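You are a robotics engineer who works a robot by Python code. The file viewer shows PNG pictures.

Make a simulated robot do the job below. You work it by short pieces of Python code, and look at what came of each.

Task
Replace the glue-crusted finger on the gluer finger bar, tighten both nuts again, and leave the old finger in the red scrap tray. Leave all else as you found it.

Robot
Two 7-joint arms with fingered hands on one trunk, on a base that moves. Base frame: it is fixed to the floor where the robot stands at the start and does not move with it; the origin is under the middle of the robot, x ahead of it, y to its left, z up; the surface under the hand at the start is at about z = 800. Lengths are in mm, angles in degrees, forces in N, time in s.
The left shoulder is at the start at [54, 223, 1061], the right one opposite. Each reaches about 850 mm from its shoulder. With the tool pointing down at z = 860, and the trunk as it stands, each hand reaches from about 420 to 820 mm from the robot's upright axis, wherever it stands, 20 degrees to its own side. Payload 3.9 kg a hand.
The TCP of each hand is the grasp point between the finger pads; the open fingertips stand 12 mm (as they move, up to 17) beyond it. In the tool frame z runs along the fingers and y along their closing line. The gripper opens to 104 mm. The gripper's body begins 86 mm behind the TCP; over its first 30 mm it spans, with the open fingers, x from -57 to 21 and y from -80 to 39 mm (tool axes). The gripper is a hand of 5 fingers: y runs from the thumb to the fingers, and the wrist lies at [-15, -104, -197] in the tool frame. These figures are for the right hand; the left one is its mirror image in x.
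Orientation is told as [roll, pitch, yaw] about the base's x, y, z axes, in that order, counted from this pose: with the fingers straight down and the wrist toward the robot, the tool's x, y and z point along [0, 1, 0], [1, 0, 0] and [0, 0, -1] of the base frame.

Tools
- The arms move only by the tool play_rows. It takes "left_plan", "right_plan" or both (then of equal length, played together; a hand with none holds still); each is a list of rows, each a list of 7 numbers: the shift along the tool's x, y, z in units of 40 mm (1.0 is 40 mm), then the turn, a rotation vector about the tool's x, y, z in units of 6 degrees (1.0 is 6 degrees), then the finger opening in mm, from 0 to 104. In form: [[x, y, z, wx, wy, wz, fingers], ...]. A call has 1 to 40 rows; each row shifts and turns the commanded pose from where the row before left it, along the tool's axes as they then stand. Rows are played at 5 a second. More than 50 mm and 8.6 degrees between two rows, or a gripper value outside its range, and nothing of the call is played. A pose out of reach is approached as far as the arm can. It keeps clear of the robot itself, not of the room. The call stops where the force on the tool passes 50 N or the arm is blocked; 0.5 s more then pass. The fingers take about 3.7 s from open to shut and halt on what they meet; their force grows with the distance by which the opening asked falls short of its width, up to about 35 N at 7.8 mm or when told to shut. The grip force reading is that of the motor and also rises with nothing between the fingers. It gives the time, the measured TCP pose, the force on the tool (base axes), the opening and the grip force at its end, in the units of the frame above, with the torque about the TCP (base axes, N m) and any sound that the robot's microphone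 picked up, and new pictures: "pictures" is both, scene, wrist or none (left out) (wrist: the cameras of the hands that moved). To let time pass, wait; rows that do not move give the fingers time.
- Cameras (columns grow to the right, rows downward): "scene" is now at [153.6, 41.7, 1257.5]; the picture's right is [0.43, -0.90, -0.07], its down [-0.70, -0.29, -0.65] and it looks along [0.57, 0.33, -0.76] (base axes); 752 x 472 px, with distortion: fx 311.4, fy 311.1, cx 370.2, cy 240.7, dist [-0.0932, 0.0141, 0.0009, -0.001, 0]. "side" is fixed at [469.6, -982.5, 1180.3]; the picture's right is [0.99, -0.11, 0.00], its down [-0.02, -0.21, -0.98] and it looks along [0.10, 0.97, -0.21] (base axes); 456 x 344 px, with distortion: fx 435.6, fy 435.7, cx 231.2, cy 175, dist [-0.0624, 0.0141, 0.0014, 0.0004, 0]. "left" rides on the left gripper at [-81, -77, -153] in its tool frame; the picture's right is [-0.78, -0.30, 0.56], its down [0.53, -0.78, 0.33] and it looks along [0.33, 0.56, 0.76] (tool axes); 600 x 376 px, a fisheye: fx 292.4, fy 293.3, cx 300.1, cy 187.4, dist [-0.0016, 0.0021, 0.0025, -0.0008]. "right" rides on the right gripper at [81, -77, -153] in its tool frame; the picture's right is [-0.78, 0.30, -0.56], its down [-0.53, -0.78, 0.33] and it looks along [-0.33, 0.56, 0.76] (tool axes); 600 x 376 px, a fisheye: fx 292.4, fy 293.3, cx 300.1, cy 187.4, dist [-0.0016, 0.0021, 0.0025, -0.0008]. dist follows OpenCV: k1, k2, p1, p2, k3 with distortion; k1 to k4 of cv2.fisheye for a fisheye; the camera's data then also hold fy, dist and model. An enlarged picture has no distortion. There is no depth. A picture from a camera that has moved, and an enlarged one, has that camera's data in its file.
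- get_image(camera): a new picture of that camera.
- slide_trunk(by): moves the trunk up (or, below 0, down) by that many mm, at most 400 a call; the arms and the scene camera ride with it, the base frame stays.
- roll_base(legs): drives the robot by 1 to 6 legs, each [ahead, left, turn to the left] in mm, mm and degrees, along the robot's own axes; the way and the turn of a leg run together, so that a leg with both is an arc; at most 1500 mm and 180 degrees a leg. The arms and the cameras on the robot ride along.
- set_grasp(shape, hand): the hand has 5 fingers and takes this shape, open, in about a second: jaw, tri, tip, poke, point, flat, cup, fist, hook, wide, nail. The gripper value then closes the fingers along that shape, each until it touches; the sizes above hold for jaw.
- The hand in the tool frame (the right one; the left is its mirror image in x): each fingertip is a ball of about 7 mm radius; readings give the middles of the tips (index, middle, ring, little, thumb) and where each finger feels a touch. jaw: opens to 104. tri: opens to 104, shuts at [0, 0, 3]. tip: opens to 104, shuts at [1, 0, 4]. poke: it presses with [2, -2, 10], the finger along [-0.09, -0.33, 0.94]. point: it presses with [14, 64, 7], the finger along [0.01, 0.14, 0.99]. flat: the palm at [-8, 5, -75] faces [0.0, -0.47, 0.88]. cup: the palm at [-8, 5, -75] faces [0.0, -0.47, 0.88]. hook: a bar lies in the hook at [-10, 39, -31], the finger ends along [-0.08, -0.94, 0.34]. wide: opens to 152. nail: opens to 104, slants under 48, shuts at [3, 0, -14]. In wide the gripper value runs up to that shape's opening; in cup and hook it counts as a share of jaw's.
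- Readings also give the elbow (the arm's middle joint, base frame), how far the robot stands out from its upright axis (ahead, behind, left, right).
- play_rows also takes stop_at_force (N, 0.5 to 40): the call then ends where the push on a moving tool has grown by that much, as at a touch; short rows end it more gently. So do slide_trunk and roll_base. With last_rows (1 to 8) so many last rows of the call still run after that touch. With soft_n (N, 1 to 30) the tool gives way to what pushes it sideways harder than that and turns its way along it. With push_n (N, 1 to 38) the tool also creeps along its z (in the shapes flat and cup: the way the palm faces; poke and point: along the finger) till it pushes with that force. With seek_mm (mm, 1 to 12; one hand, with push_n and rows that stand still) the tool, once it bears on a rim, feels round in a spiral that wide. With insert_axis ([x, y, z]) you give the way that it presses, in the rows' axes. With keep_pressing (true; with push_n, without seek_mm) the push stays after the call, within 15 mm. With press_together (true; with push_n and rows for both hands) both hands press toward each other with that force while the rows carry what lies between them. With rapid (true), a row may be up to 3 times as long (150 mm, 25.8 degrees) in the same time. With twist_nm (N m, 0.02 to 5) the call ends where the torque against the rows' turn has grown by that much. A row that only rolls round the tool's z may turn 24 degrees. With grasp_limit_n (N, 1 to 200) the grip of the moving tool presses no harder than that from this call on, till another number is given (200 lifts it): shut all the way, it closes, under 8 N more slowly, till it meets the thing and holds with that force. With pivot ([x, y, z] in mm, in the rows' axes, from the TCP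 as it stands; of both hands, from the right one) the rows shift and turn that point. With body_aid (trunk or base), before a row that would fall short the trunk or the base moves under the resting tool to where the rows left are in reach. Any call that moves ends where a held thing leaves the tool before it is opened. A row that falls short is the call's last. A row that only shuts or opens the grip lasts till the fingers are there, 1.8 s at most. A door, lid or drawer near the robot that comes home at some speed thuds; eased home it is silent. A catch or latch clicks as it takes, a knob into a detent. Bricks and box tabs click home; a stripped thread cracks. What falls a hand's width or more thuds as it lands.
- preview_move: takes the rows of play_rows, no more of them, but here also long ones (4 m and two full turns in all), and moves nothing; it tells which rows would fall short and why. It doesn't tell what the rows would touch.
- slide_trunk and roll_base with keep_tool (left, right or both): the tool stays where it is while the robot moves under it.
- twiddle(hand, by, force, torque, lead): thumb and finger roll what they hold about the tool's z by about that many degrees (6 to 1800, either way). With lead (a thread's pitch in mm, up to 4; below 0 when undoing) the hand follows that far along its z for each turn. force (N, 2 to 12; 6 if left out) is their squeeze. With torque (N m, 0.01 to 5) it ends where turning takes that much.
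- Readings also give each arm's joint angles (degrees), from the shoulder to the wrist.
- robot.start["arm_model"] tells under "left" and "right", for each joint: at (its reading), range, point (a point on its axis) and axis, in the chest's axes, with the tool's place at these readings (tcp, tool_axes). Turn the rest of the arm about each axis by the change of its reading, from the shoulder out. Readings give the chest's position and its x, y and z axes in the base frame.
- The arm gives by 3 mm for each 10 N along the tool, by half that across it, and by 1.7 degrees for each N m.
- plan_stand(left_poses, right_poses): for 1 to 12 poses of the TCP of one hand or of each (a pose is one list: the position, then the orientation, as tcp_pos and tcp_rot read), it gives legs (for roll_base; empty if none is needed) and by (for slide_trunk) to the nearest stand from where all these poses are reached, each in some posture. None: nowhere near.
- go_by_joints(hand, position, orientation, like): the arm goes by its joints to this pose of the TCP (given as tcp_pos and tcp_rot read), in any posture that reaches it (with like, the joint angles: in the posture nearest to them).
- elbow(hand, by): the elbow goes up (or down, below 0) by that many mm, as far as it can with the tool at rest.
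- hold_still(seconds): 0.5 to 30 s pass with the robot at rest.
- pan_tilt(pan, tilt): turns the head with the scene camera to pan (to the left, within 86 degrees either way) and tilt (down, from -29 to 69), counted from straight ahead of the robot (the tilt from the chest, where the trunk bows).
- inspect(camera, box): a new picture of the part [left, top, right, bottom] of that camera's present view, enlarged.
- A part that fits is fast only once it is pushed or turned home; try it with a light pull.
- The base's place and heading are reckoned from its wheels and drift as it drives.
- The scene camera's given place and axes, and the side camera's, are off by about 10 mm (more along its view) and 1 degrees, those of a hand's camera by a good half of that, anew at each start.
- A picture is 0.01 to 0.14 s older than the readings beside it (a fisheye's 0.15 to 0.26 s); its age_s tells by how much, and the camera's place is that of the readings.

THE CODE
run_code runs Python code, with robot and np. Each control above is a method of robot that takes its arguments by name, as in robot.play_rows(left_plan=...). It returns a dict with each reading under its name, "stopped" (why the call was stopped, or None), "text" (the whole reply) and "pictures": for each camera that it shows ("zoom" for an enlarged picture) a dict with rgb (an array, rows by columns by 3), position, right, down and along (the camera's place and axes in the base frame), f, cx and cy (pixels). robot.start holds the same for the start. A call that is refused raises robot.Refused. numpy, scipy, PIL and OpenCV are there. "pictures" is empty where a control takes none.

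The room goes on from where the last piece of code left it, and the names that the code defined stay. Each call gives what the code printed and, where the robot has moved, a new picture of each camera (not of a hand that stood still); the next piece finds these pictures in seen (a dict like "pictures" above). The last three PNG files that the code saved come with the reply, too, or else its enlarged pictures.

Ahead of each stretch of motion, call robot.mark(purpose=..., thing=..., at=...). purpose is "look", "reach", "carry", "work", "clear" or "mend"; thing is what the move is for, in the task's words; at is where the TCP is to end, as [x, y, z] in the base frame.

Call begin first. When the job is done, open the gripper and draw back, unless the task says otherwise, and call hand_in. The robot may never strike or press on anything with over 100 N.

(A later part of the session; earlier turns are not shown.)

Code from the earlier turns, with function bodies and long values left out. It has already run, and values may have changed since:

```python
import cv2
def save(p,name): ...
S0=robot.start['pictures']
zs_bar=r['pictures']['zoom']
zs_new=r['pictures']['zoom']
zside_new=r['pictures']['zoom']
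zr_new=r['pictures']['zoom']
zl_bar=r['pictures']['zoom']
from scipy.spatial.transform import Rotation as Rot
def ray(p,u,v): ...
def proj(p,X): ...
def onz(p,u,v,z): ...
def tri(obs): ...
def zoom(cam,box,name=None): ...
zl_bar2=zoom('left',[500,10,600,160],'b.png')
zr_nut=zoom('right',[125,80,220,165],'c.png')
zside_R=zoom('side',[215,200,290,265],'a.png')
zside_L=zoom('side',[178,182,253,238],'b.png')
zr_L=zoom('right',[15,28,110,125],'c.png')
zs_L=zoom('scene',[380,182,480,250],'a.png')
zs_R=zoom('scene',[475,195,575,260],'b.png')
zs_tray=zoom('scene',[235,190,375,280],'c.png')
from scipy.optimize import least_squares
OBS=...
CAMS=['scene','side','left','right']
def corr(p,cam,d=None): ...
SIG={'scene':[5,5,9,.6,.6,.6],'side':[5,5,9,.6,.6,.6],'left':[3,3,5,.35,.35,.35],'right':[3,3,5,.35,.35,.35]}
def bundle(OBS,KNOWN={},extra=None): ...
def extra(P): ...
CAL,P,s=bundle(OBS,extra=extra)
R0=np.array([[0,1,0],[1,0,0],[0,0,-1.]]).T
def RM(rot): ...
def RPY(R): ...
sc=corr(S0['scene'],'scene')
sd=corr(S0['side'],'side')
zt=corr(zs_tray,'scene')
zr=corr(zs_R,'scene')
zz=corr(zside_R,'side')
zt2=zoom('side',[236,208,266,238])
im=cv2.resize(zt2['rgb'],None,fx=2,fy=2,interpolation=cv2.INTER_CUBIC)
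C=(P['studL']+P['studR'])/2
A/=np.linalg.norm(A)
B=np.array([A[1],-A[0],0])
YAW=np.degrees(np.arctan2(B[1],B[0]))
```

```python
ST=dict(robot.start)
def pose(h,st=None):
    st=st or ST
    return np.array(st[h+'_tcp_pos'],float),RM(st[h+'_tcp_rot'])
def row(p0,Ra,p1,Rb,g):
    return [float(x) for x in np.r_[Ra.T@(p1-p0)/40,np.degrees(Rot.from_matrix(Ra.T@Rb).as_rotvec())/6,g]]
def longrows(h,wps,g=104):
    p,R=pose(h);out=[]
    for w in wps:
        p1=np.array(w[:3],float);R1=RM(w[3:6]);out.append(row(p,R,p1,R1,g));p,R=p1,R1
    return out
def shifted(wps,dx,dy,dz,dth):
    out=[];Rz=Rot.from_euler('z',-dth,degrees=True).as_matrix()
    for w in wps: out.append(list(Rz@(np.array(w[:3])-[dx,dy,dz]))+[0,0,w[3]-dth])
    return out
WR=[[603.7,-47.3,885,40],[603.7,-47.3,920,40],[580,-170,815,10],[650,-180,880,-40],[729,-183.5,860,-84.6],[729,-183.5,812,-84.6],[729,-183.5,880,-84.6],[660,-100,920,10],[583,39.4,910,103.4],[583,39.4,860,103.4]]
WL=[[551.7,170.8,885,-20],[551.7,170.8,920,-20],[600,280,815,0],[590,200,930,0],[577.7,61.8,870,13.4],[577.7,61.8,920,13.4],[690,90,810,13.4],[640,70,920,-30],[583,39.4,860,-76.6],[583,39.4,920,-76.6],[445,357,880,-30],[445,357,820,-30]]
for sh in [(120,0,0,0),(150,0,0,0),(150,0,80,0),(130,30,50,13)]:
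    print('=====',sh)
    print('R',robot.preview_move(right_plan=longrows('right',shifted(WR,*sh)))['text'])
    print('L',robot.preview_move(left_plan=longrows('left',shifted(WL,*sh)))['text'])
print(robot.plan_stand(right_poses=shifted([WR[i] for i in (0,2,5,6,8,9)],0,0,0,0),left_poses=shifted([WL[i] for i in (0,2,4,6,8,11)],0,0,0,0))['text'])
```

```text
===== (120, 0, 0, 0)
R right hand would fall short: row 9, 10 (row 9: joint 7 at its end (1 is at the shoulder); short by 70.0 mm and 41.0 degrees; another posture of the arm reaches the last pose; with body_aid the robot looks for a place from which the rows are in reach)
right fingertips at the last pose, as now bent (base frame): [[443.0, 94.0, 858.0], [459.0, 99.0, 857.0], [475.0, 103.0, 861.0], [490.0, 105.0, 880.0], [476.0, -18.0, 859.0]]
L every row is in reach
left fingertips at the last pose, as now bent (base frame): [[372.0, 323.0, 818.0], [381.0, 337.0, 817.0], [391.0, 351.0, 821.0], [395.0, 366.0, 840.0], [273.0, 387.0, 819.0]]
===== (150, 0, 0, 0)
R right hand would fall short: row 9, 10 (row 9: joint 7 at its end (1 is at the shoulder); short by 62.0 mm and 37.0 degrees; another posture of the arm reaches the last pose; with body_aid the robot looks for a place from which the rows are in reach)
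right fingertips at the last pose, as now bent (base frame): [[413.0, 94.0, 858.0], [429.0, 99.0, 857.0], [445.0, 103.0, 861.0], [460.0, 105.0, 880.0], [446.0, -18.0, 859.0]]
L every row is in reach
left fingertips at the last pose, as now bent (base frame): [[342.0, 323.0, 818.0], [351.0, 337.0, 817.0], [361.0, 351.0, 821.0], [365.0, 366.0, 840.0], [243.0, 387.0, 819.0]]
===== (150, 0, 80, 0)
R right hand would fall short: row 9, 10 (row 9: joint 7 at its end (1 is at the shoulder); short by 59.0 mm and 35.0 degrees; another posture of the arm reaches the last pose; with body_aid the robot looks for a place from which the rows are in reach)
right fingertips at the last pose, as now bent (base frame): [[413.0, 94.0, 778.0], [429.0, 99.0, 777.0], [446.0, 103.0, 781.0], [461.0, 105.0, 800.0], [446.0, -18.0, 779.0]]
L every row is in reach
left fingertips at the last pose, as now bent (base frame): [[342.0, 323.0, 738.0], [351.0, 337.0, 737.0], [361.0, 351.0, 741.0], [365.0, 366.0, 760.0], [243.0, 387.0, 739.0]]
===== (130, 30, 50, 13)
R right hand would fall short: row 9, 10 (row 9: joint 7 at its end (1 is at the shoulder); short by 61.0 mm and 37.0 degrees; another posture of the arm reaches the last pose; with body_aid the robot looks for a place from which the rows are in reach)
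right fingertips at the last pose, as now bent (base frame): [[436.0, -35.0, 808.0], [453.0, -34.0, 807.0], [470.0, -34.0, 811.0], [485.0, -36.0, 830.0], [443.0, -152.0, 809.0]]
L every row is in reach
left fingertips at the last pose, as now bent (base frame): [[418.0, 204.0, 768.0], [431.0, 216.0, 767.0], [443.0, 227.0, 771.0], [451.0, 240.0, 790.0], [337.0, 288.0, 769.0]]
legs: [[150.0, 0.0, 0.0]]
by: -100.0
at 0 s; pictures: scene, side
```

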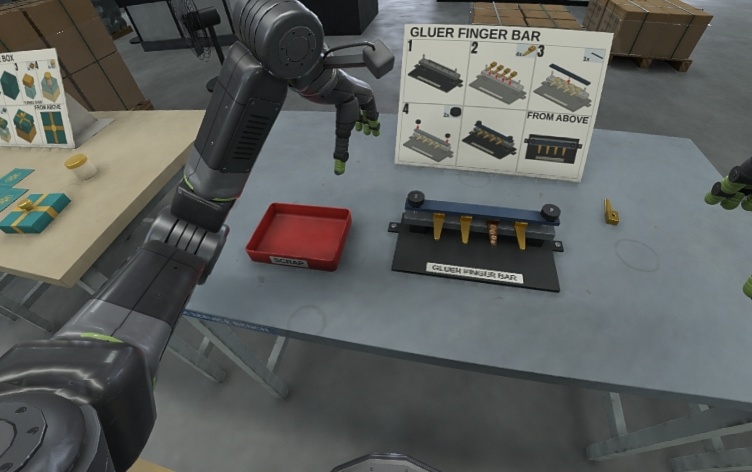

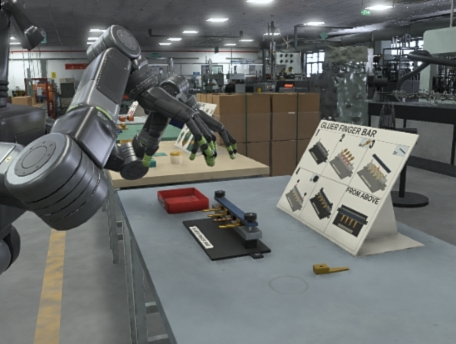

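```python
AM=robot.start['arm_model']
def fk(h,q,full=False):
    m=AM[h];R=np.eye(3);t=np.zeros(3);pts=[]
    for i in range(7):
        pt=np.array(m['point'][i]);ax=np.array(m['axis'][i]);ax=ax/np.linalg.norm(ax)
        pts.append(R@pt+t)
        Ri=cv2.Rodrigues(ax*np.radians(q[i]-m['at'][i]))[0]
        t=t+R@(pt-Ri@pt);R=R@Ri
    o=(R@np.array(m['tcp'])+t,R@np.array(m['tool_axes']).T)
    return o+(pts,) if full else o
def ik(h,p,R,q0,chest=None,w=0.01):
    cp,cR=chest or (np.array(ST['chest position']),np.array(ST['chest axes']).T)
    pc=cR.T@(np.array(p)-cp);Rc=cR.T@R
    rg=np.array(AM[h]['range']);q0=np.clip(q0,rg[:,0]+1.1,rg[:,1]-1.1)
    def f(q):
        a,b=fk(h,q);return np.r_[a-pc,200*cv2.Rodrigues(b.T@Rc)[0].ravel(),w*(q-q0)]
    s=least_squares(f,q0,bounds=(rg[:,0]+1,rg[:,1]-1))
    return s.x,float(np.linalg.norm(s.fun[:6])),cR@fk(h,s.x,True)[2][3]+cp
cR=np.array(ST['chest axes']).T;cp=np.array(ST['chest position'])
qa=np.array(ST['right_joint angles']);qb=qa.copy();qb[4]+=180;qb[5]*=-1;qb[6]+=180
print(fk('right',qa)[0],fk('right',qb)[0])
def path(y0,y1):
    W=[[650,-180,950,y0/2],[729,-183.5,870,y0],[729,-183.5,812,y0],[729,-183.5,870,y0]]
    for s in np.linspace(0,1,7)[1:]: W.append(list(np.array([729,-183.5,870,y0])*(1-s)+s*np.array([583,39.4,920,y1])))
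    W.append([583,39.4,860,y1]);return W
for dx,dz in [(120,0)]:
  for nm,q0 in (('a',qa),('b',qb)):
    for y0,y1 in ((-84.6,103.4),(95.4,-76.6)):
        print(dx,dz,nm,y0,y1);q=q0
        for w in path(y0,y1):
            q,e,el=ik('right',w[:3],RM([0,0,w[3]]),q,(cp+[dx,0,dz],cR));print('  ',np.round(w),q.round(),round(e,1),el.round())
```

```text
[ 431.11 -177.12   41.  ] [ 431.21 -177.2    41.08]
120 0 a -84.6 103.4
   [ 650. -180.  950.  -42.] [ 102.   35.  -79.  106. -120.  114.  -77.] 0.0 [ 453. -396. 1083.]
   [ 729. -184.  870.  -85.] [ 101.   17.  -92.   67. -116.  114.  -51.] 0.0 [ 494. -299. 1072.]
   [ 729. -184.  812.  -85.] [  96.   16.  -95.   66. -117.  109.  -49.] 0.0 [ 494. -296. 1044.]
   [ 729. -184.  870.  -85.] [ 103.   17.  -97.   67. -111.  111.  -50.] 0.0 [ 493. -298. 1085.]
   [ 705. -146.  878.  -53.] [ 109.   23. -103.   88. -113.   99.  -63.] 0.0 [ 480. -332. 1115.]
   [ 680. -109.  887.  -22.] [ 114.   28. -105.  102. -116.   84.  -81.] 0.0 [ 464. -360. 1134.]
   [656. -72. 895.   9.] [ 114.   33. -103.  109. -115.   68. -106.] 0.0 [ 451. -385. 1134.]
   [632. -35. 903.  41.] [ 112.   35.  -99.  108. -103.   55. -141.] 0.0 [ 448. -394. 1121.]
   [607.   2. 912.  72.] [ 108.   32.  -93.  106.  -90.   53. -171.] 22.5 [ 461. -378. 1107.]
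   [583.  39. 920. 103.] [ 142.    3. -146.   89. -163.  -45.  -93.] 5.5 [ 424. -228. 1275.]
   [583.  39. 860. 103.] [ 135.    3. -146.   91. -163.  -38.  -98.] 9.9 [ 449. -231. 1242.]
120 0 a 95.4 -76.6
   [ 650. -180.  950.   48.] [ 105.   54.  -82.  106.  -90.   65. -171.] 15.8 [ 381. -477. 1086.]
   [ 729. -184.  870.   95.] [ 131.   37. -146.  105. -115.    4. -171.] 137.9 [ 411. -410. 1193.]
   [ 729. -184.  812.   95.] [ 123.   36. -146.  100. -120.    0. -171.] 126.8 [ 428. -407. 1160.]
   [ 729. -184.  870.   95.] [  97.   11. -146.    3. -163. -103. -101.] 61.5 [ 498. -275. 1035.]
   [ 705. -146.  878.   67.] [  97.    8. -146.    3. -163.  -96.  -77.] 101.3 [ 500. -260. 1037.]
   [ 680. -109.  887.   38.] [  97.    6. -146.    3. -163.  -89.  -54.] 158.7 [ 501. -245. 1037.]
   [656. -72. 895.   9.] [  97.    3. -146.    3. -163.  -85.  -31.] 219.6 [ 502. -229. 1034.]
   [632. -35. 903. -19.] [  96.   -0. -146.    3. -163.  -84.   -5.] 279.0 [ 501. -212. 1031.]
   [607.   2. 912. -48.] [ 145.  -11. -133.   94.  -68.   71.  -51.] 0.0 [ 405. -146. 1283.]
   [583.  39. 920. -77.] [ 141.  -20. -132.   77.  -51.   89.  -35.] 0.0 [ 408.  -95. 1255.]
   [583.  39. 860. -77.] [ 134.  -22. -134.   78.  -55.   85.  -30.] 0.0 [ 428.  -88. 1222.]
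120 0 b -84.6 103.4
   [ 650. -180.  950.  -42.] [ 102.   35.  -79.  106.   60. -114.  103.] 0.0 [ 453. -396. 1083.]
   [ 729. -184.  870.  -85.] [ 101.   17.  -94.   67.   66. -113.  129.] 0.0 [ 494. -299. 1075.]
   [ 729. -184.  812.  -85.] [  97.   16.  -98.   66.   65. -108.  132.] 0.0 [ 495. -296. 1052.]
   [ 729. -184.  870.  -85.] [ 104.   17.  -99.   67.   70. -111.  130.] 0.0 [ 493. -297. 1088.]
   [ 705. -146.  878.  -53.] [ 108.   23. -101.   88.   66. -100.  116.] 0.0 [ 480. -333. 1110.]
   [ 680. -109.  887.  -22.] [ 110.   29. -100.  102.   62.  -87.   97.] 0.0 [ 466. -364. 1117.]
   [656. -72. 895.   9.] [110.  34. -98. 109.  63. -71.  72.] 0.0 [ 454. -389. 1113.]
   [632. -35. 903.  41.] [107.  35. -94. 108.  75. -58.  38.] 0.0 [ 451. -396. 1102.]
   [607.   2. 912.  72.] [101.  31. -85. 100.  95. -59.  -3.] 0.0 [ 465. -376. 1076.]
   [583.  39. 920. 103.] [ 97.  21. -78.  89. 110. -72. -38.] 0.0 [ 487. -323. 1056.]
   [583.  39. 860. 103.] [ 90.  22. -79.  89. 105. -68. -40.] 0.0 [ 484. -326. 1020.]
120 0 b 95.4 -76.6
   [ 650. -180.  950.   48.] [ 78.  46. -45. 102.  80. -85.   0.] 0.0 [ 404. -447.  990.]
   [ 729. -184.  870.   95.] [ 82.  25. -46.  53.  91. -98. -71.] 0.0 [ 468. -349.  987.]
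   [ 729. -184.  812.   95.] [ 77.  25. -46.  52.  89. -93. -75.] 0.0 [ 461. -348.  961.]
   [ 729. -184.  870.   95.] [ 82.  25. -45.  53.  90. -98. -71.] 0.0 [ 468. -349.  986.]
   [ 705. -146.  878.   67.] [ 72.  31. -41.  82.  79. -86. -30.] 0.0 [ 438. -382.  946.]
   [ 680. -109.  887.   38.] [ 67.  29. -40. 100.  56. -88.  10.] 0.0 [ 432. -371.  921.]
   [656. -72. 895.   9.] [  62.   14.  -37.  109.   28. -109.   37.] 0.0 [ 442. -293.  885.]
   [632. -35. 903. -19.] [  87.   17.  -70.  106.   44. -114.   91.] 0.0 [ 489. -300. 1006.]
   [607.   2. 912. -48.] [ 108.    5.  -92.   94.   73. -114.  131.] 0.0 [ 498. -232. 1116.]
   [583.  39. 920. -77.] [ 118.   -9. -103.   77.   98. -114.  156.] 0.0 [ 479. -155. 1163.]
   [583.  39. 860. -77.] [ 111.   -9. -106.   78.   94. -110.  159.] 0.0 [ 489. -152. 1127.]
at 0 s; pictures: none, as the robot has not moved
```

```python
def upd(r,show=True,hands=('left','right')):
    global ST
    ST={**ST,**{k:v for k,v in r.items() if k!='pictures'}}
    if show:
        skip=('stands out','chest axes','head pan','trunk travel')
        oth=[h for h in ('left','right') if h not in hands]
        print('\n'.join(l for l in r['text'].split('\n') if not l.startswith(skip) and not any(l.startswith(o+'_') for o in oth)))
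    return r
robot.mark(purpose='reach',thing='the nuts on the gluer finger bar',at=[571,-177,1039])
r=upd(robot.roll_base(legs=[[120,0,0]]))
def zat(cam,X,half,name=None,asp=None):
    p=corr(robot.get_image(camera=cam)['pictures'][cam],cam);u,v=proj(p,X);H,W=p['rgb'].shape[:2]
    a=asp or (W/H if cam in('scene','side') else 1)
    return zoom(cam,[max(0,u-half*a),max(0,v-half),min(W,u+half*a),min(H,v+half)],name)
def overlay(p,cam,pts,name,rad=None):
    im=p['rgb'].copy();q=corr(p,cam)
    for X in pts:
        u,v=proj(q,X)
        if abs(u)<5000 and abs(v)<5000:
            cv2.drawMarker(im,(int(round(u)),int(round(v))),(255,0,255),cv2.MARKER_CROSS,9,1)
            if rad: cv2.circle(im,(int(round(u)),int(round(v))),int(round(rad*q['f']/((np.array(X)-q['position'])@q['along']))),(255,0,255),1)
    save(im,name)
z1L=zat('scene',P['studL']-[0,0,25],38);overlay(z1L,'scene',P.values(),'a.png')
z1R=zat('scene',P['studR']-[0,0,25],38);overlay(z1R,'scene',P.values(),'b.png')
z1n=zat('right',P['hole'],35);overlay(z1n,'right',P.values(),'c.png')
```

```text
time_s: 2.0
left_tcp_pos: [662.6, 267.7, 969.3]
left_tcp_rot: [0.0, 0.0, 0.0]
left_wrist_force: [0.6, -0.7, -0.6]
left_torque: [-0.03, 0.01, -0.04]
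left_grip_width: 103.9
left_grip_force: 0.0
left_shape: jaw
left_fingertips: [[-6.3, 57.8, 2.9], [11.4, 59.6, 3.8], [28.0, 60.3, -0.5], [43.6, 56.9, -19.9], [0.9, -58.7, 2.5]]
left_joint angles: [67.4, 37.5, -21.9, 108.4, 45.2, -110.9, 30.4]
left_elbow: [408.5, 416.4, 938.5]
right_tcp_pos: [571.1, -176.9, 1038.9]
right_tcp_rot: [0.0, 0.1, 0.0]
right_wrist_force: [0.7, -0.2, 0.1]
right_torque: [0.01, -0.01, 0.0]
right_grip_width: 103.8
right_grip_force: 0.0
right_shape: jaw
right_fingertips: [[5.5, 57.7, 3.1], [-11.2, 59.0, 4.4], [-27.5, 58.9, 0.0], [-42.5, 57.0, -18.8], [0.3, -58.9, 2.5]]
right_joint angles: [96.5, 43.4, -49.1, 122.0, -108.8, 113.3, -115.5]
right_elbow: [423.2, -439.7, 1063.1]
robot x, y, heading: [123.0, -5.6, 0.2]
chest position: [136.4, -1.5, 1066.9]
at 2 s; pictures: scene, right, left, side, a.png, b.png, c.png
```

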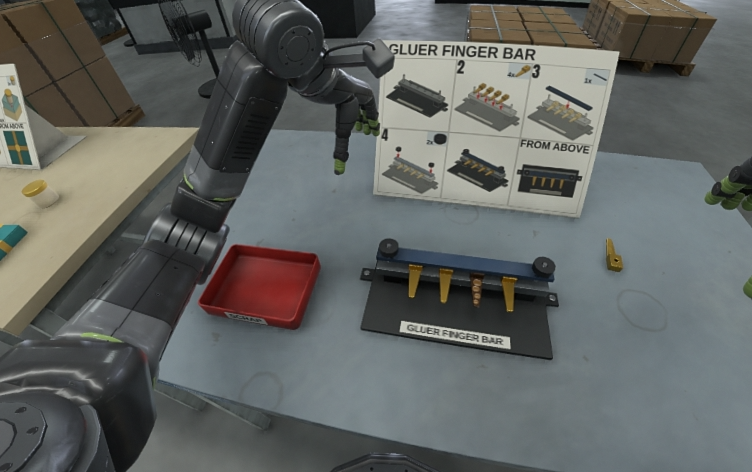

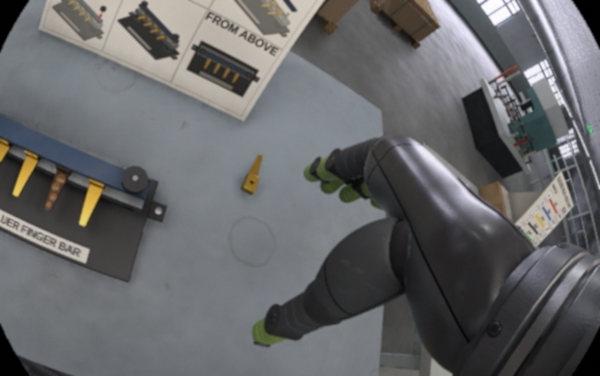

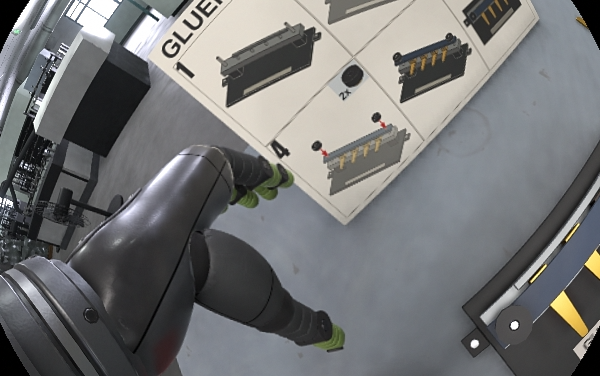

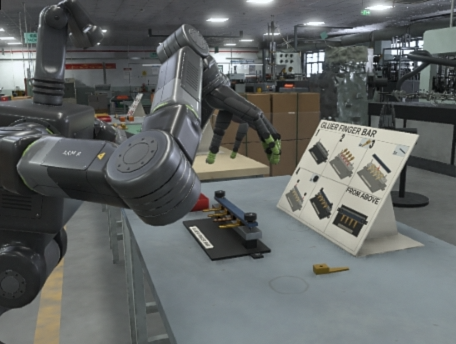

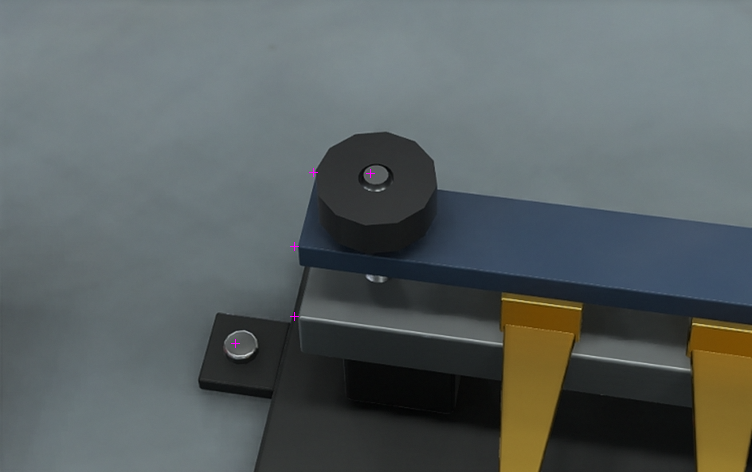

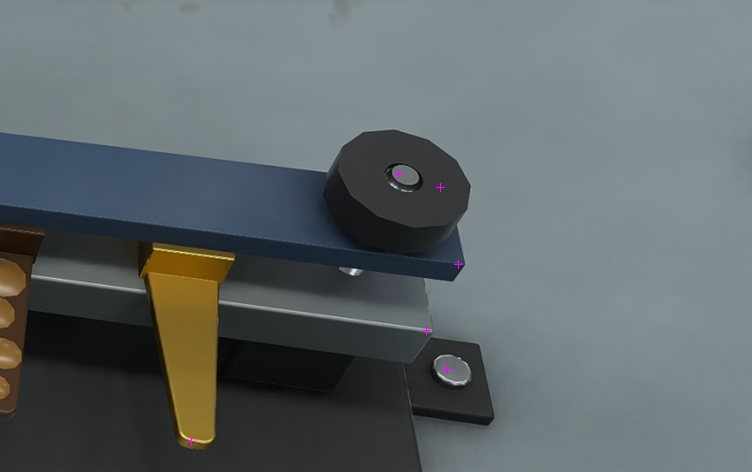

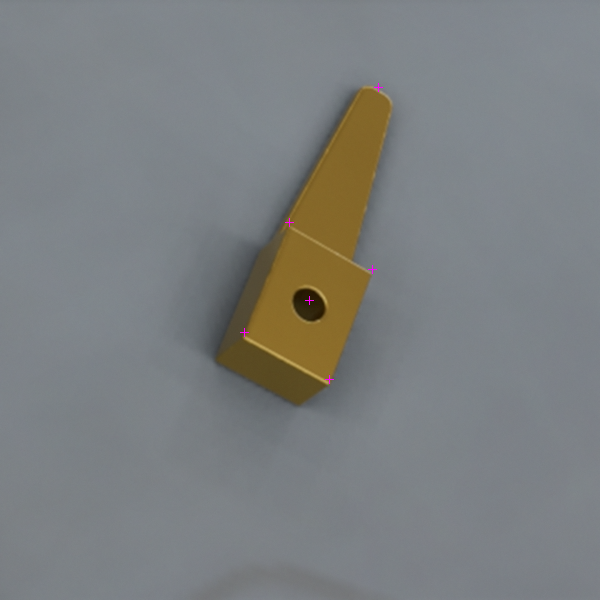

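```python
for nm,z,uv in (('studL',z1L,(375,174)),('studR',z1R,(405,174)),('lugL',z1L,(240,344)),('lugR',z1R,(453,369))):
    print(nm,onz(corr(z,'scene'),*uv,P[nm][2])-P[nm])
print(onz(corr(z1n,'right'),309.5,304,P['hole'][2])-P['hole'])
z1rR=zat('right',P['studR']-[0,0,25],45);overlay(z1rR,'right',P.values(),'a.png')
z1lL=zat('left',P['studL']-[0,0,25],45);overlay(z1lL,'left',P.values(),'b.png')
qa=np.array(ST['right_joint angles'])
for yaw in (45,60):
    q,e,el=ik('right',[603,-48,970],RM([0,0,yaw]),np.array([95,38,-70,105,80,-80,20.]));print(q,e,el)
    for s in np.linspace(0,1,9):
        p,R=fk('right',qa*(1-s)+q*s);print((cR@p+ST['chest position']).round(),(cR@R)[:,2])
```

```text
studL [ 0.19 -1.39  0.  ]
studR [ 0.52 -1.53  0.  ]
lugL [ 0.23 -1.46  0.  ]
lugR [ 0.37 -1.58  0.  ]
[-0.83 -0.41  0.  ]
[ 96.94  35.82 -67.75 110.66  78.03 -77.97  29.28] 7.791150383963164e-05 [ 450.32 -401.63 1060.26]
[ 569. -179. 1041.] [-0. -0. -1.]
[ 511.  -60. 1050.] [-0.32  0.48 -0.82]
[ 445.   18. 1123.] [-0.61  0.75 -0.26]
[ 437.   45. 1231.] [-0.49  0.75  0.44]
[ 507.   38. 1306.] [0.07 0.58 0.81]
[ 613.   20. 1296.] [0.71 0.4  0.58]
[ 688.    3. 1200.] [ 0.96  0.27 -0.09]
[ 684.  -16. 1070.] [ 0.65  0.15 -0.75]
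[603. -48. 970.] [-0. -0. -1.]
[ 94.97  35.84 -65.46 106.01  87.01 -75.8    9.67] 0.00014557616954931466 [ 449.92 -401.98 1051.51]
[ 569. -179. 1041.] [-0. -0. -1.]
[ 509.  -62. 1049.] [-0.34  0.46 -0.82]
[ 444.   14. 1127.] [-0.64  0.72 -0.26]
[ 441.   38. 1239.] [-0.54  0.72  0.44]
[ 519.   26. 1317.] [0.03 0.54 0.84]
[ 633.    5. 1303.] [0.69 0.35 0.63]
[ 710.  -10. 1200.] [ 0.97  0.23 -0.05]
[ 697.  -23. 1065.] [ 0.67  0.14 -0.73]
[603. -48. 970.] [-0. -0. -1.]
at 2 s; pictures: a.png, b.png
```

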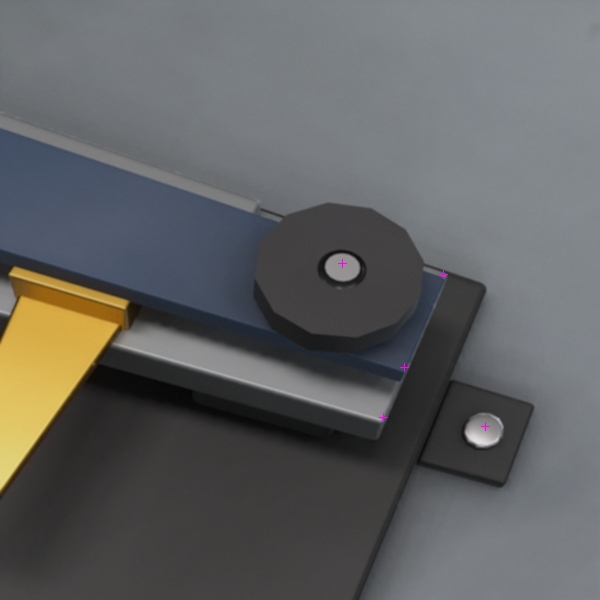

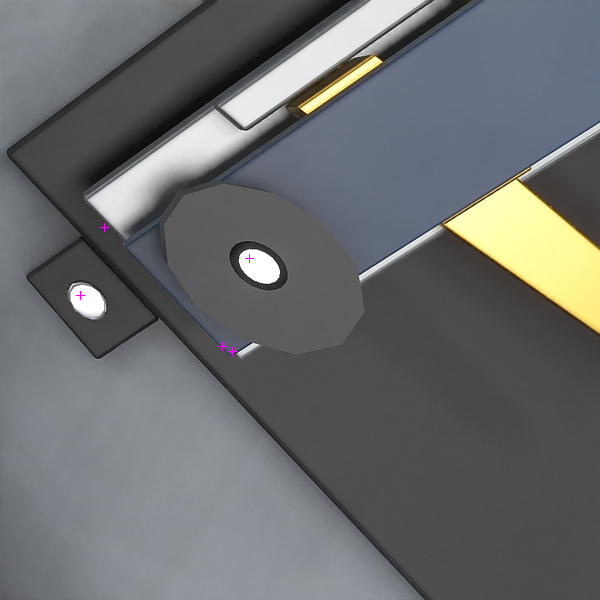

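```python
robot.mark(purpose='reach',thing='right nut',at=[603,-48,885])
r=upd(robot.set_grasp(shape='tip',hand='right'),hands=('right',))
try:
    r=upd(robot.go_by_joints(hand='right',position=[603,-48,975],orientation=[0,0,60],like=[95,36,-65,106,87,-76,10]),hands=('right',))
except robot.Refused as e: print('REF',e)
```

```text
time_s: 2.9
right_tcp_pos: [570.5, -177.6, 1040.0]
right_tcp_rot: [0.0, 0.1, 0.0]
right_wrist_force: [0.0, 0.0, -0.6]
right_torque: [0.0, -0.01, 0.0]
right_grip_width: 103.6
right_grip_force: 0.1
right_shape: tip
right_fingertips: [[0.3, 57.8, 3.3], [-8.9, -3.8, -41.7], [-24.9, -7.7, -51.0], [-36.4, -8.3, -55.6], [0.3, -58.9, 2.5]]
right_joint angles: [96.5, 43.4, -49.1, 121.9, -108.8, 113.2, -115.5]
right_elbow: [420.8, -439.1, 1064.6]
robot x, y, heading: [122.9, -5.6, 0.2]
chest position: [136.7, -1.5, 1066.9]
time_s: 8.6
right_tcp_pos: [602.9, -48.7, 974.6]
right_tcp_rot: [-0.1, -0.1, 60.1]
right_wrist_force: [0.1, -0.2, 0.6]
right_torque: [-0.03, -0.01, 0.01]
right_grip_width: 104.0
right_grip_force: 0.1
right_shape: tip
right_fingertips: [[0.0, 57.7, 1.8], [-8.5, -3.8, -47.2], [-26.0, -6.3, -55.1], [-35.5, -7.7, -61.7], [-0.1, -60.2, 1.9]]
right_joint angles: [94.8, 35.7, -63.8, 106.4, 87.0, -77.2, 9.8]
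right_elbow: [450.4, -397.3, 1051.2]
robot x, y, heading: [122.9, -5.6, 0.2]
chest position: [137.7, -0.2, 1066.6]
at 9 s; pictures: scene, right, side
```

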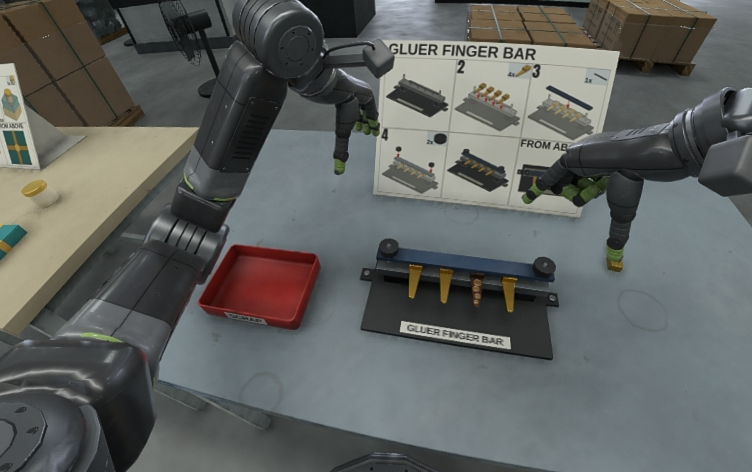

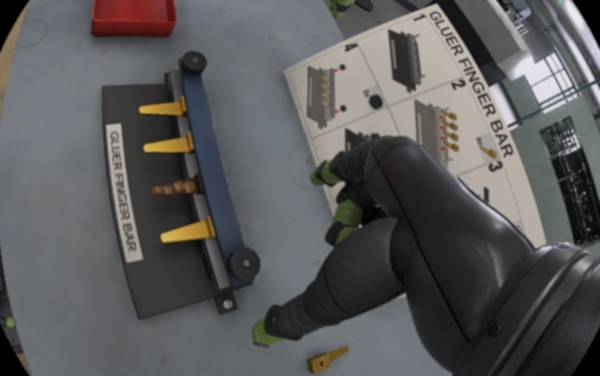

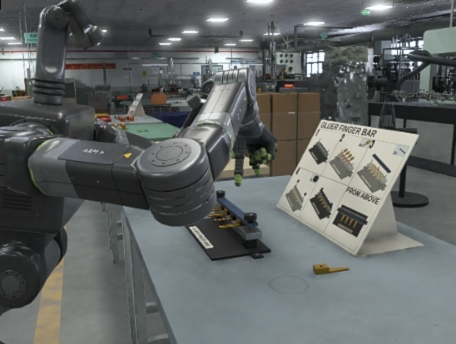

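```python
z2R=zat('right',P['studR']-[0,0,25],50);overlay(z2R,'right',P.values(),'a.png')
z2L=zat('right',P['studL']-[0,0,25],50);overlay(z2L,'right',P.values(),'b.png')
z2n=zat('right',P['hole'],30);overlay(z2n,'right',P.values(),'c.png')
for z in (z2R,z2L,z2n,seen['right']): print(z['position'],z['along'])
p,R=pose('right');print(R.T@(z2R['position']-p))
p,R=pose('right',robot.start);print(R.T@(S0['right']['position']-p))
p,R=pose('left',robot.start);print(R.T@(S0['left']['position']-p))
print(seen['scene']['position'],z1L['position'],seen['scene']['along']-z1L['along'])
```

```text
[ 494.2  -73.7 1128.7] [ 0.57  0.32 -0.76]
[ 494.2  -73.7 1128.7] [ 0.57  0.32 -0.76]
[ 494.2  -73.7 1128.7] [ 0.57  0.32 -0.76]
[ 494.2  -73.7 1128.7] [ 0.57  0.32 -0.76]
[  81.5   -75.59 -154.37]
[  80.8   -76.17 -153.97]
[ -81.3  -75.1 -152.8]
[ 274.6   41.4 1257.3] [ 273.8   41.  1257.5] [-0. -0. -0.]
at 9 s; pictures: a.png, b.png, c.png
```

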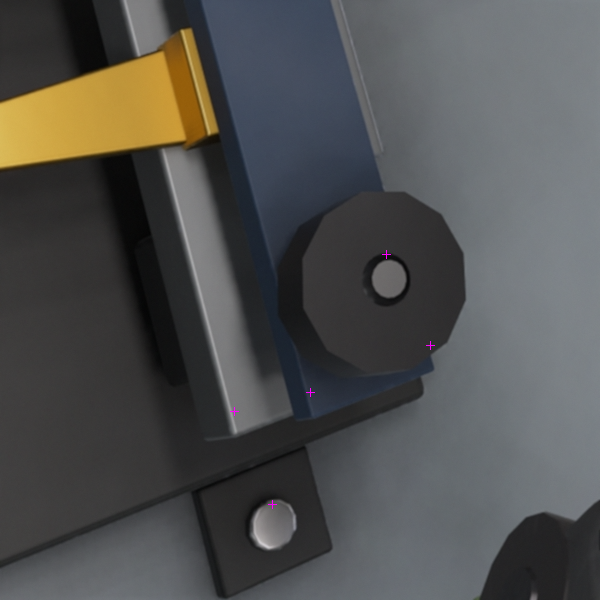

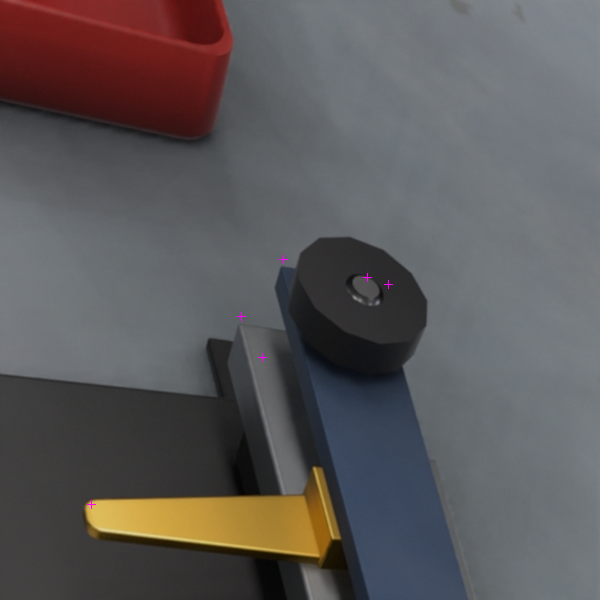

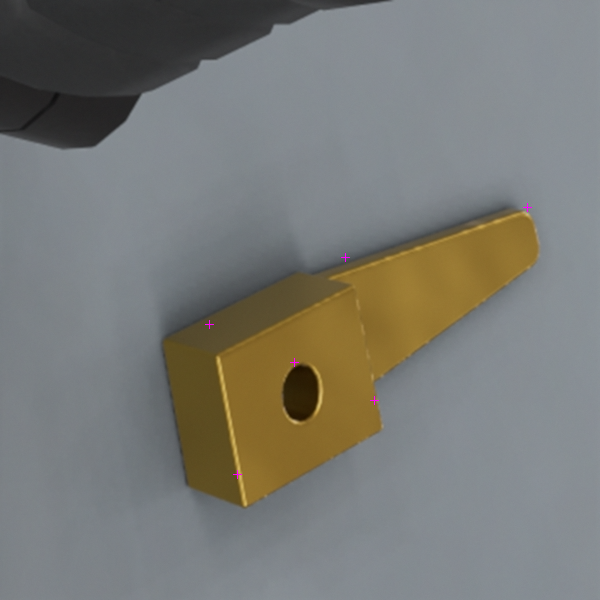

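```python
OBS.pop('stripBL',None)
OLD=set(id(p) for n in OBS for c,p,u,v in OBS[n])
def add(cam,p,**kw):
    for n,uv in kw.items(): OBS.setdefault(n,[]).append((cam,p,*uv))
add('scene',z1L,studL=(375,174),lugL=(240,344),stripFL=(299,248),barFL=(300,317))
add('scene',z1R,studR=(405,174),lugR=(453,369),stripFR=(464,265),barFR=(432,331),tip4=(197,441))
add('right',z1n,hole=(309.5,304),nA=(244,336),nB=(329,383),nC=(372,274),nD=(290,226))
add('right',z1rR,studR=(342,267),lugR=(483.5,430),stripBR=(445,278),stripFR=(403,373),barFR=(383,421))
add('left',z1lL,studL=(259,266),lugL=(87,299))
add('right',z2R,studR=(389,279),lugR=(274,524),stripBR=(433,370),barFR=(237,435))
add('right',z2L,studL=(366,288),barFL=(240,325))
add('right',z2n,hole=(302,393),nA=(218,355),nB=(246,507),nC=(383,429),nD=(353,287))
def pj(q,X):
    X=X-q['position'];z=X@q['along'];return np.array([q['f']*(X@q['right'])/z+q['cx'],q['f']*(X@q['down'])/z+q['cy']])
TOOLOBS=[]  # (cam,pic,u,v,X_world,sigma_mm)
def bundle2(KNOWN={}):
    names=[n for n in OBS if len(OBS[n])>1]
    vk=lambda c,p:(c,)+tuple(np.round(p['position'],1))
    views=sorted({vk(c,p) for n in names for c,p,u,v in OBS[n]}|{vk(t[0],t[1]) for t in TOOLOBS})
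    X0=[P[n] if n in P else tri([(corr(p,c),u,v) for c,p,u,v in OBS[n]])[0] for n in names]
    nv=len(views)
    def unpack(x):
        return {c:x[6*i:6*i+6] for i,c in enumerate(CAMS)},x[24:27],dict(zip(views,x[27:27+6*nv].reshape(-1,6))),dict(zip(names,x[27+6*nv:].reshape(-1,3)))
    def res(x):
        cal,od,V,Q=unpack(x);r=[];cache={}
        Ro=cv2.Rodrigues(np.array([0,0,np.radians(od[2])]))[0];to=np.r_[od[:2],0]
        def cam(c,p):
            if id(p) not in cache: cache[id(p)]=corr(p,c,cal[c]+V[vk(c,p)])
            return cache[id(p)]
        for n in names:
            for c,p,u,v in OBS[n]:
                X=Q[n]
                if id(p) in OLD and c!='side': X=Ro@X+to
                r+=list((pj(cam(c,p),X)-[u,v])/(0.7 if n[:3] in('stu','lug','hol','pin') else 1.3))
        for c,p,u,v,X,s in TOOLOBS:
            q=cam(c,p);r+=list((pj(q,X)-[u,v])*((X-q['position'])@q['along'])/q['f']/s)
        for c in CAMS: r+=list(cal[c]/SIG[c])
        for k in views: r+=list(V[k]/(np.array([.7,.7,.7,.06,.06,.06])*(0.01 if k[0]=='side' else 1)))
        r+=list(od/[2,2,.3])+extra(Q)+[(np.linalg.norm(Q['studL']-Q['studR'])-224)/0.3]
        for n,(X,s) in KNOWN.items(): r+=list((Q[n]-X)/s)
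        return np.array(r)
    s=least_squares(res,np.r_[np.concatenate([CAL[c] for c in CAMS]),np.zeros(3+6*nv),np.ravel(X0)],loss='soft_l1',f_scale=2,max_nfev=15)
    return unpack(s.x),s
(CAL,od,V,P),s=bundle2()
print(CAL,od,s.cost)
for k in V: print(k[0],V[k])
for n in P: print(n,P[n])
```

```text
{'scene': array([ 1.11,  1.59, 11.79, -0.03, -0.16, -0.17]), 'side': array([-1.86,  0.65, -2.71, -0.06, -0.32,  0.75]), 'left': array([-1.45, -2.3 , -1.8 ,  0.08, -0.07,  0.13]), 'right': array([-1.43,  0.44, -0.64,  0.36,  0.25, -0.46])} [0.15 0.05 0.05] 93.74179354346208
left [ 0.04  0.05 -0.03 -0.06  0.07  0.02]
left [-0.06 -0.07  0.09  0.07 -0.13 -0.02]
right [-0.02  0.07 -0.01 -0.07 -0.02 -0.11]
right [-0.11 -0.29  0.19  0.33  0.01  0.13]
right [ 0.01  0.01  0.04 -0.06  0.02 -0.  ]
scene [ 0.    0.   -0.03 -0.01  0.04 -0.03]
scene [-0.03 -0.    0.    0.01 -0.06  0.03]
side [ 0.  0. -0. -0. -0.  0.]
studL [551.56 170.82 888.75]
studR [603.79 -47.42 888.66]
lugL [542.4  209.9  806.81]
lugR [613.41 -86.43 806.81]
hole [ 728.88 -183.48  813.53]
barFR [591.22 -68.63 848.98]
barFL [530.51 183.75 849.04]
stripFR [596.38 -67.39 871.17]
stripFL [536.19 185.   871.09]
stripBR [619.53 -61.92 870.66]
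plateFL [446.71 173.24 806.74]
plateFR [511.62 -97.48 806.67]
tip1 [502.02 114.39 852.91]
tip2 [512.56  69.67 853.04]
tip4 [533.88 -20.02 852.87]
nA [ 714.57 -174.95  813.2 ]
nB [ 716.19 -194.41  813.27]
nC [ 743.48 -192.2   813.29]
nD [ 741.69 -172.64  813.2 ]
ntip [ 790.12 -177.71  803.44]
at 9 s; pictures: none, as the robot has not moved
```

```python
import scipy.optimize as so
def least_squares(f,x0,**k):
    if 'bounds' in k: return so.least_squares(f,x0,**k)
    return so.least_squares(f,x0,method='trf',x_scale='jac',max_nfev=30,ftol=1e-5)
(CAL,od,V,P),s=bundle2()
print(CAL,od,s.cost,s.nfev,len(s.fun)-len(s.x))
cov=np.linalg.inv(s.jac.T@s.jac);sg=np.sqrt(np.diag(cov));print(sg[:27],sg[27+6*len(V):][:6])
for k in V: print(k[0],V[k])
for n in P: print(n,P[n])
```

```text
{'scene': array([ 3.3 ,  1.24, 13.49,  0.06, -0.1 , -0.13]), 'side': array([-0.86,  1.38, -3.44, -0.05, -0.27,  0.7 ]), 'left': array([-0.67, -5.32, -0.62,  0.07, -0.02,  0.19]), 'right': array([-0.23, -0.63,  1.74,  0.24,  0.28, -0.5 ])} [ 0.6   1.06 -0.03] 40.930754049599706 4 155
[1.29 1.88 2.11 0.14 0.16 0.14 3.07 2.83 3.   0.11 0.18 0.16 1.58 1.45 2.18 0.16 0.19 0.16 1.49 1.1  2.   0.12 0.12 0.14 0.63 0.85 0.06] [1.21 0.99 2.41 0.96 0.98 2.4 ]
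left [ 0.14  0.18 -0.03  0.01  0.02 -0.  ]
left [-0.17 -0.47  0.02 -0.01 -0.02  0.01]
right [-0.02  0.1  -0.17  0.02  0.   -0.01]
right [-0.19 -0.25  0.3  -0.03 -0.02  0.01]
right [ 0.19  0.12 -0.1   0.01  0.02 -0.02]
scene [ 0.24 -0.17  0.14  0.01  0.02 -0.01]
scene [-0.18  0.19 -0.06 -0.01 -0.02  0.01]
side [-0.  0. -0. -0. -0.  0.]
studL [553.69 168.69 888.52]
studR [605.65 -49.19 888.51]
lugL [544.51 207.7  806.89]
lugR [615.27 -88.06 806.85]
hole [ 730.64 -185.1   813.56]
barFR [593.22 -70.3  848.85]
barFL [532.67 181.58 848.99]
stripFR [598.16 -69.17 871.09]
stripFL [538.2  182.81 870.97]
stripBR [621.39 -63.76 870.63]
plateFL [448.96 171.08 806.67]
plateFR [513.57 -99.17 806.58]
tip1 [504.06 112.34 852.78]
tip2 [514.5   67.74 852.89]
tip4 [535.93 -21.84 852.73]
nA [ 716.45 -176.56  813.17]
nB [ 718.01 -196.03  813.3 ]
nC [ 745.15 -193.78  813.37]
nD [ 743.48 -174.31  813.19]
ntip [ 791.87 -179.32  803.52]
at 9 s; pictures: none, as the robot has not moved
```

```python
from scipy.interpolate import PchipInterpolator
CMD={'right':np.array([603,-48.2,975,0,0,60.]),'left':np.array([662.4,267.8,969.3,0,0,0.])}
GR={'right':104.,'left':104.}
def sync(h): CMD[h]=np.r_[ST[h+'_tcp_pos'],ST[h+'_tcp_rot']].astype(float)
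def samples(h,wps,g=None,step=35,dstep=7,n=None,gspan=(0,1)):
    W=np.array([CMD[h]]+[list(w[:3])+([0,0,w[3]] if len(w)==4 else list(w[3:6])) for w in wps],float)
    d=np.array([max(np.linalg.norm(b[:3]-a[:3])/step,np.linalg.norm(b[3:]-a[3:])/dstep,1e-3) for a,b in zip(W,W[1:])])
    t=np.r_[0,np.cumsum(d)];f=PchipInterpolator(t,W,axis=0)
    N=n or max(1,int(np.ceil(t[-1]+(1.5 if t[-1]>1 else 0))))
    while True:
        v=np.minimum(1,np.minimum(np.arange(N)+0.8,np.arange(N)[::-1]+0.6)/2.3);s=np.cumsum(v)/v.sum()
        Q=np.vstack([W[0],f(s*t[-1])]);D=np.diff(Q,axis=0)
        if n or (np.linalg.norm(D[:,:3],axis=1).max()<48 and np.linalg.norm(D[:,3:],axis=1).max()<8.4): break
        N+=1
    g=GR[h] if g is None else g
    G=GR[h]+(g-GR[h])*np.clip((np.arange(1,N+1)/N-gspan[0])/max(1e-6,gspan[1]-gspan[0]),0,1)
    rows=[row(a[:3],RM(a[3:]),b[:3],RM(b[3:]),gg) for a,b,gg in zip(Q,Q[1:],G)]
    return rows,Q[-1],g
LOG=[]
def brief(r,hs):
    print('t',r['time_s'],'stopped:',r['stopped'],{k:v for k,v in r.items() if k not in robot.start and k!='pictures'})
    for h in hs:
        print(' ',h,'pos',r[h+'_tcp_pos'],r[h+'_tcp_rot'],'cmd',CMD[h],'\n   F',r[h+'_wrist_force'],'T',r[h+'_torque'],'w',r[h+'_grip_width'],'gf',r[h+'_grip_force'],'\n   tips',r[h+'_fingertips'],'q',r[h+'_joint angles'])
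def play(plans,still=0,**kw):
    a={h+'_plan':p[0]+[[0,0,0,0,0,0,float(p[2])]]*still for h,p in plans.items()}
    r=robot.play_rows(**a,**kw);upd(r,False);LOG.append(r)
    for h,p in plans.items():
        CMD[h]=np.array(p[1]);GR[h]=p[2]
        if r['stopped'] or 'push_n' in kw or 'soft_n' in kw: sync(h)
    brief(r,plans);return r
def move(h,wps,g=None,step=35,dstep=7,still=0,gspan=(0,0),n=None,**kw):
    return play({h:samples(h,wps,g,step,dstep,n,gspan)},still,**kw)
def grip(h,g,n=2,**kw): return play({h:([],CMD[h],g)},n,**kw)
def tips(h):
    p,R=pose(h);return [p+R@np.array(t) for t in ST[h+'_fingertips']]
r=move('right',[[605.6,-49.2,930,60],[605.6,-49.2,886,60]],g=46,step=13,still=2)
za=zat('right',P['studR'],60);overlay(za,'right',tips('right')+[P['studR']],'a.png',7)
zb=zat('scene',P['studR'],38);overlay(zb,'scene',tips('right')+[P['studR']],'b.png',7)
zc=zat('side',P['studR'],28);overlay(zc,'side',tips('right')+[P['studR']],'c.png',7)
```

```text
t 10.9 stopped: None {'left_mean force': [-0.3, 0.08, 0.16], 'right_mean force': [0.05, 0.28, -0.26], "right joints allow a turn about the tool's z of": [190.0, -170.0]}
  right pos [605.3, -48.5, 886.2] [-0.1, -0.1, 60.1] cmd [605.6 -49.2 886.    0.    0.   60. ] 
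   F [0.4, 0.4, 0.1] T [-0.03, 0.04, 0.01] w 46.7 gf 0.1 
   tips [[0.4, 30.7, 4.0], [-8.5, -3.8, -47.2], [-24.7, -7.1, -56.3], [-36.8, -7.3, -61.5], [0.3, -31.2, 3.4]] q [84.5, 38.0, -67.7, 109.5, 78.1, -69.4, 8.4]
at 11 s; pictures: scene, right, side, a.png, b.png, c.png
```

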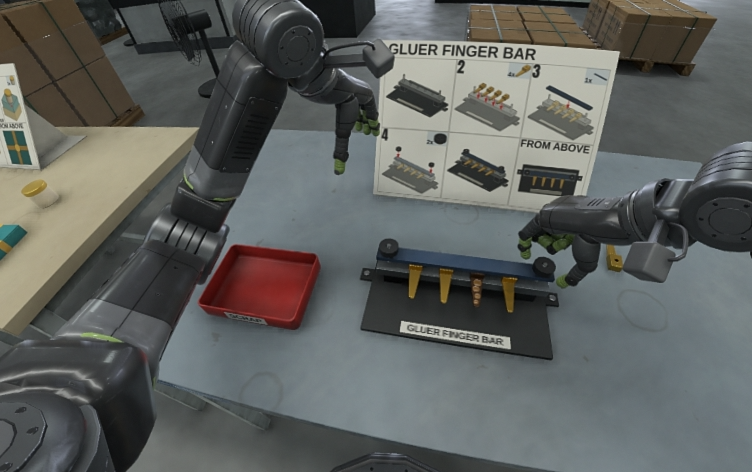

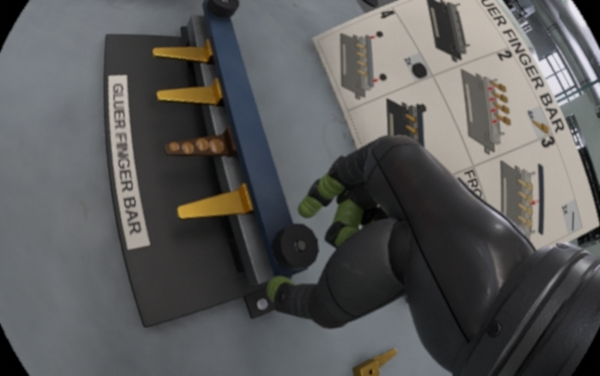

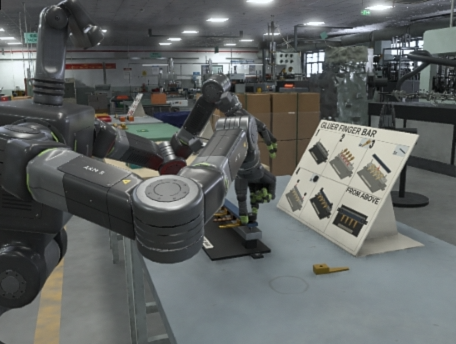

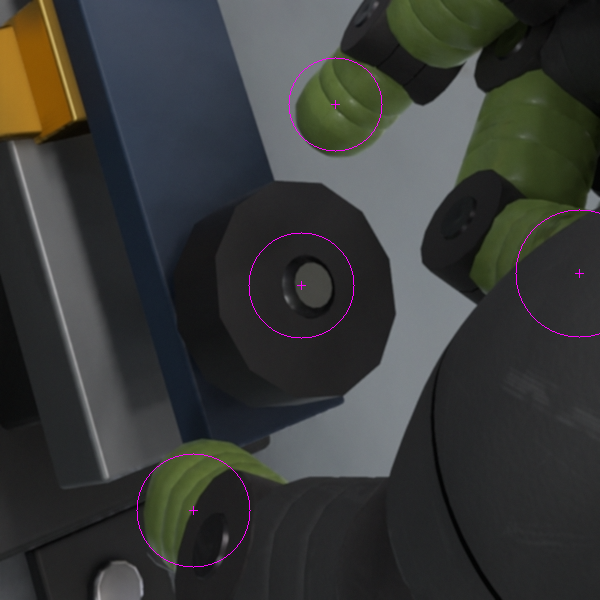

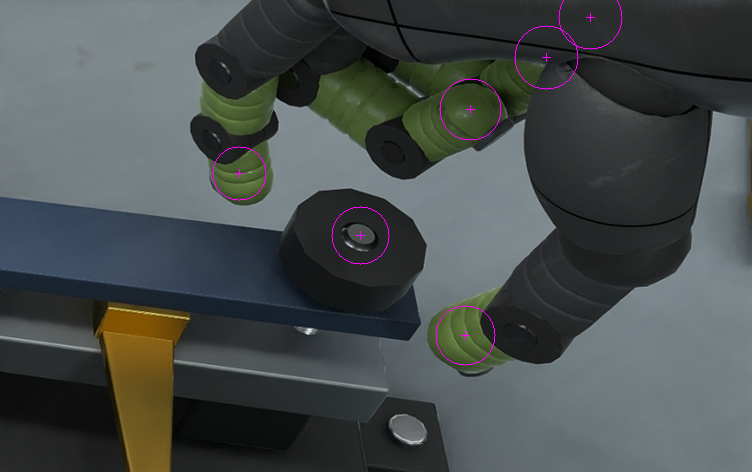

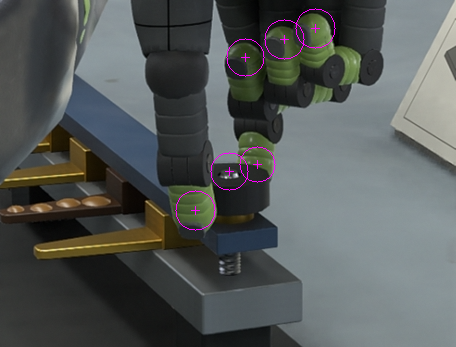

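```python
add('right',za,studR=(312,285))
robot.mark(purpose='work',thing='right nut (unscrew)',at=[605.6,-49.2,904])
r=grip('right',20,4)
print(r['text'])
```

```text
t 12.9 stopped: None {'left_mean force': [0.06, -0.13, 0.01], 'right_mean force': [-1.78, -0.12, -0.01], 'right_touch': [[-0.4, 13.5, 3.0], None, None, None, [-1.0, -14.8, 1.3]], "right joints allow a turn about the tool's z of": [190.0, -170.0]}
  right pos [604.7, -47.5, 885.1] [0.0, -0.1, 60.2] cmd [605.6 -49.2 886.    0.    0.   60. ] 
   F [-2.8, -0.1, 0.2] T [0.0, -0.03, -0.01] w 23.1 gf 16.7 
   tips [[-0.2, 17.9, 3.4], [-8.6, -2.3, -59.2], [-24.8, -6.3, -65.3], [-36.9, -5.6, -69.9], [1.1, -18.8, 1.3]] q [84.5, 37.9, -67.7, 109.4, 78.1, -69.5, 8.4]
time_s: 12.9
left_tcp_pos: [662.6, 268.0, 970.1]
left_tcp_rot: [-0.1, 0.0, 0.0]
left_wrist_force: [-0.2, 0.8, -0.2]
left_mean force: [0.06, -0.13, 0.01]
left_torque: [0.04, -0.03, 0.01]
left_grip_width: 103.9
left_grip_force: 0.0
left_shape: jaw
left_fingertips: [[-6.3, 57.8, 2.9], [11.4, 59.6, 3.8], [28.0, 60.3, -0.5], [43.6, 56.9, -19.9], [0.9, -58.7, 2.5]]
left_joint angles: [67.4, 37.5, -21.9, 108.3, 45.1, -110.8, 30.4]
left_elbow: [408.5, 416.4, 938.5]
right_tcp_pos: [604.7, -47.5, 885.1]
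right_tcp_rot: [0.0, -0.1, 60.2]
right_wrist_force: [-2.8, -0.1, 0.2]
right_mean force: [-1.78, -0.12, -0.01]
right_torque: [0.0, -0.03, -0.01]
right_grip_width: 23.1
right_grip_force: 16.7
right_shape: tip
right_fingertips: [[-0.2, 17.9, 3.4], [-8.6, -2.3, -59.2], [-24.8, -6.3, -65.3], [-36.9, -5.6, -69.9], [1.1, -18.8, 1.3]]
right_touch: [[-0.4, 13.5, 3.0], -, -, -, [-1.0, -14.8, 1.3]]
right_joint angles: [84.5, 37.9, -67.7, 109.4, 78.1, -69.5, 8.4]
right_elbow: [436.4, -412.4, 1001.3]
right joints allow a turn about the tool's z of: [190.0, -170.0]
trunk travel left (down, up): [-184.0, 207.0]
robot x, y, heading: [122.9, -5.6, 0.2]
stands out: [619.0, 420.0, 495.0, 482.0]
chest position: [137.2, -0.1, 1066.6]
chest axes: [[0.988, -0.0003, -0.1546], [0.0002, 1.0, -0.0006], [0.1546, 0.0005, 0.988]]
head pan, tilt: [25.8, 41.2]
at 13 s; pictures: scene, right, side
```

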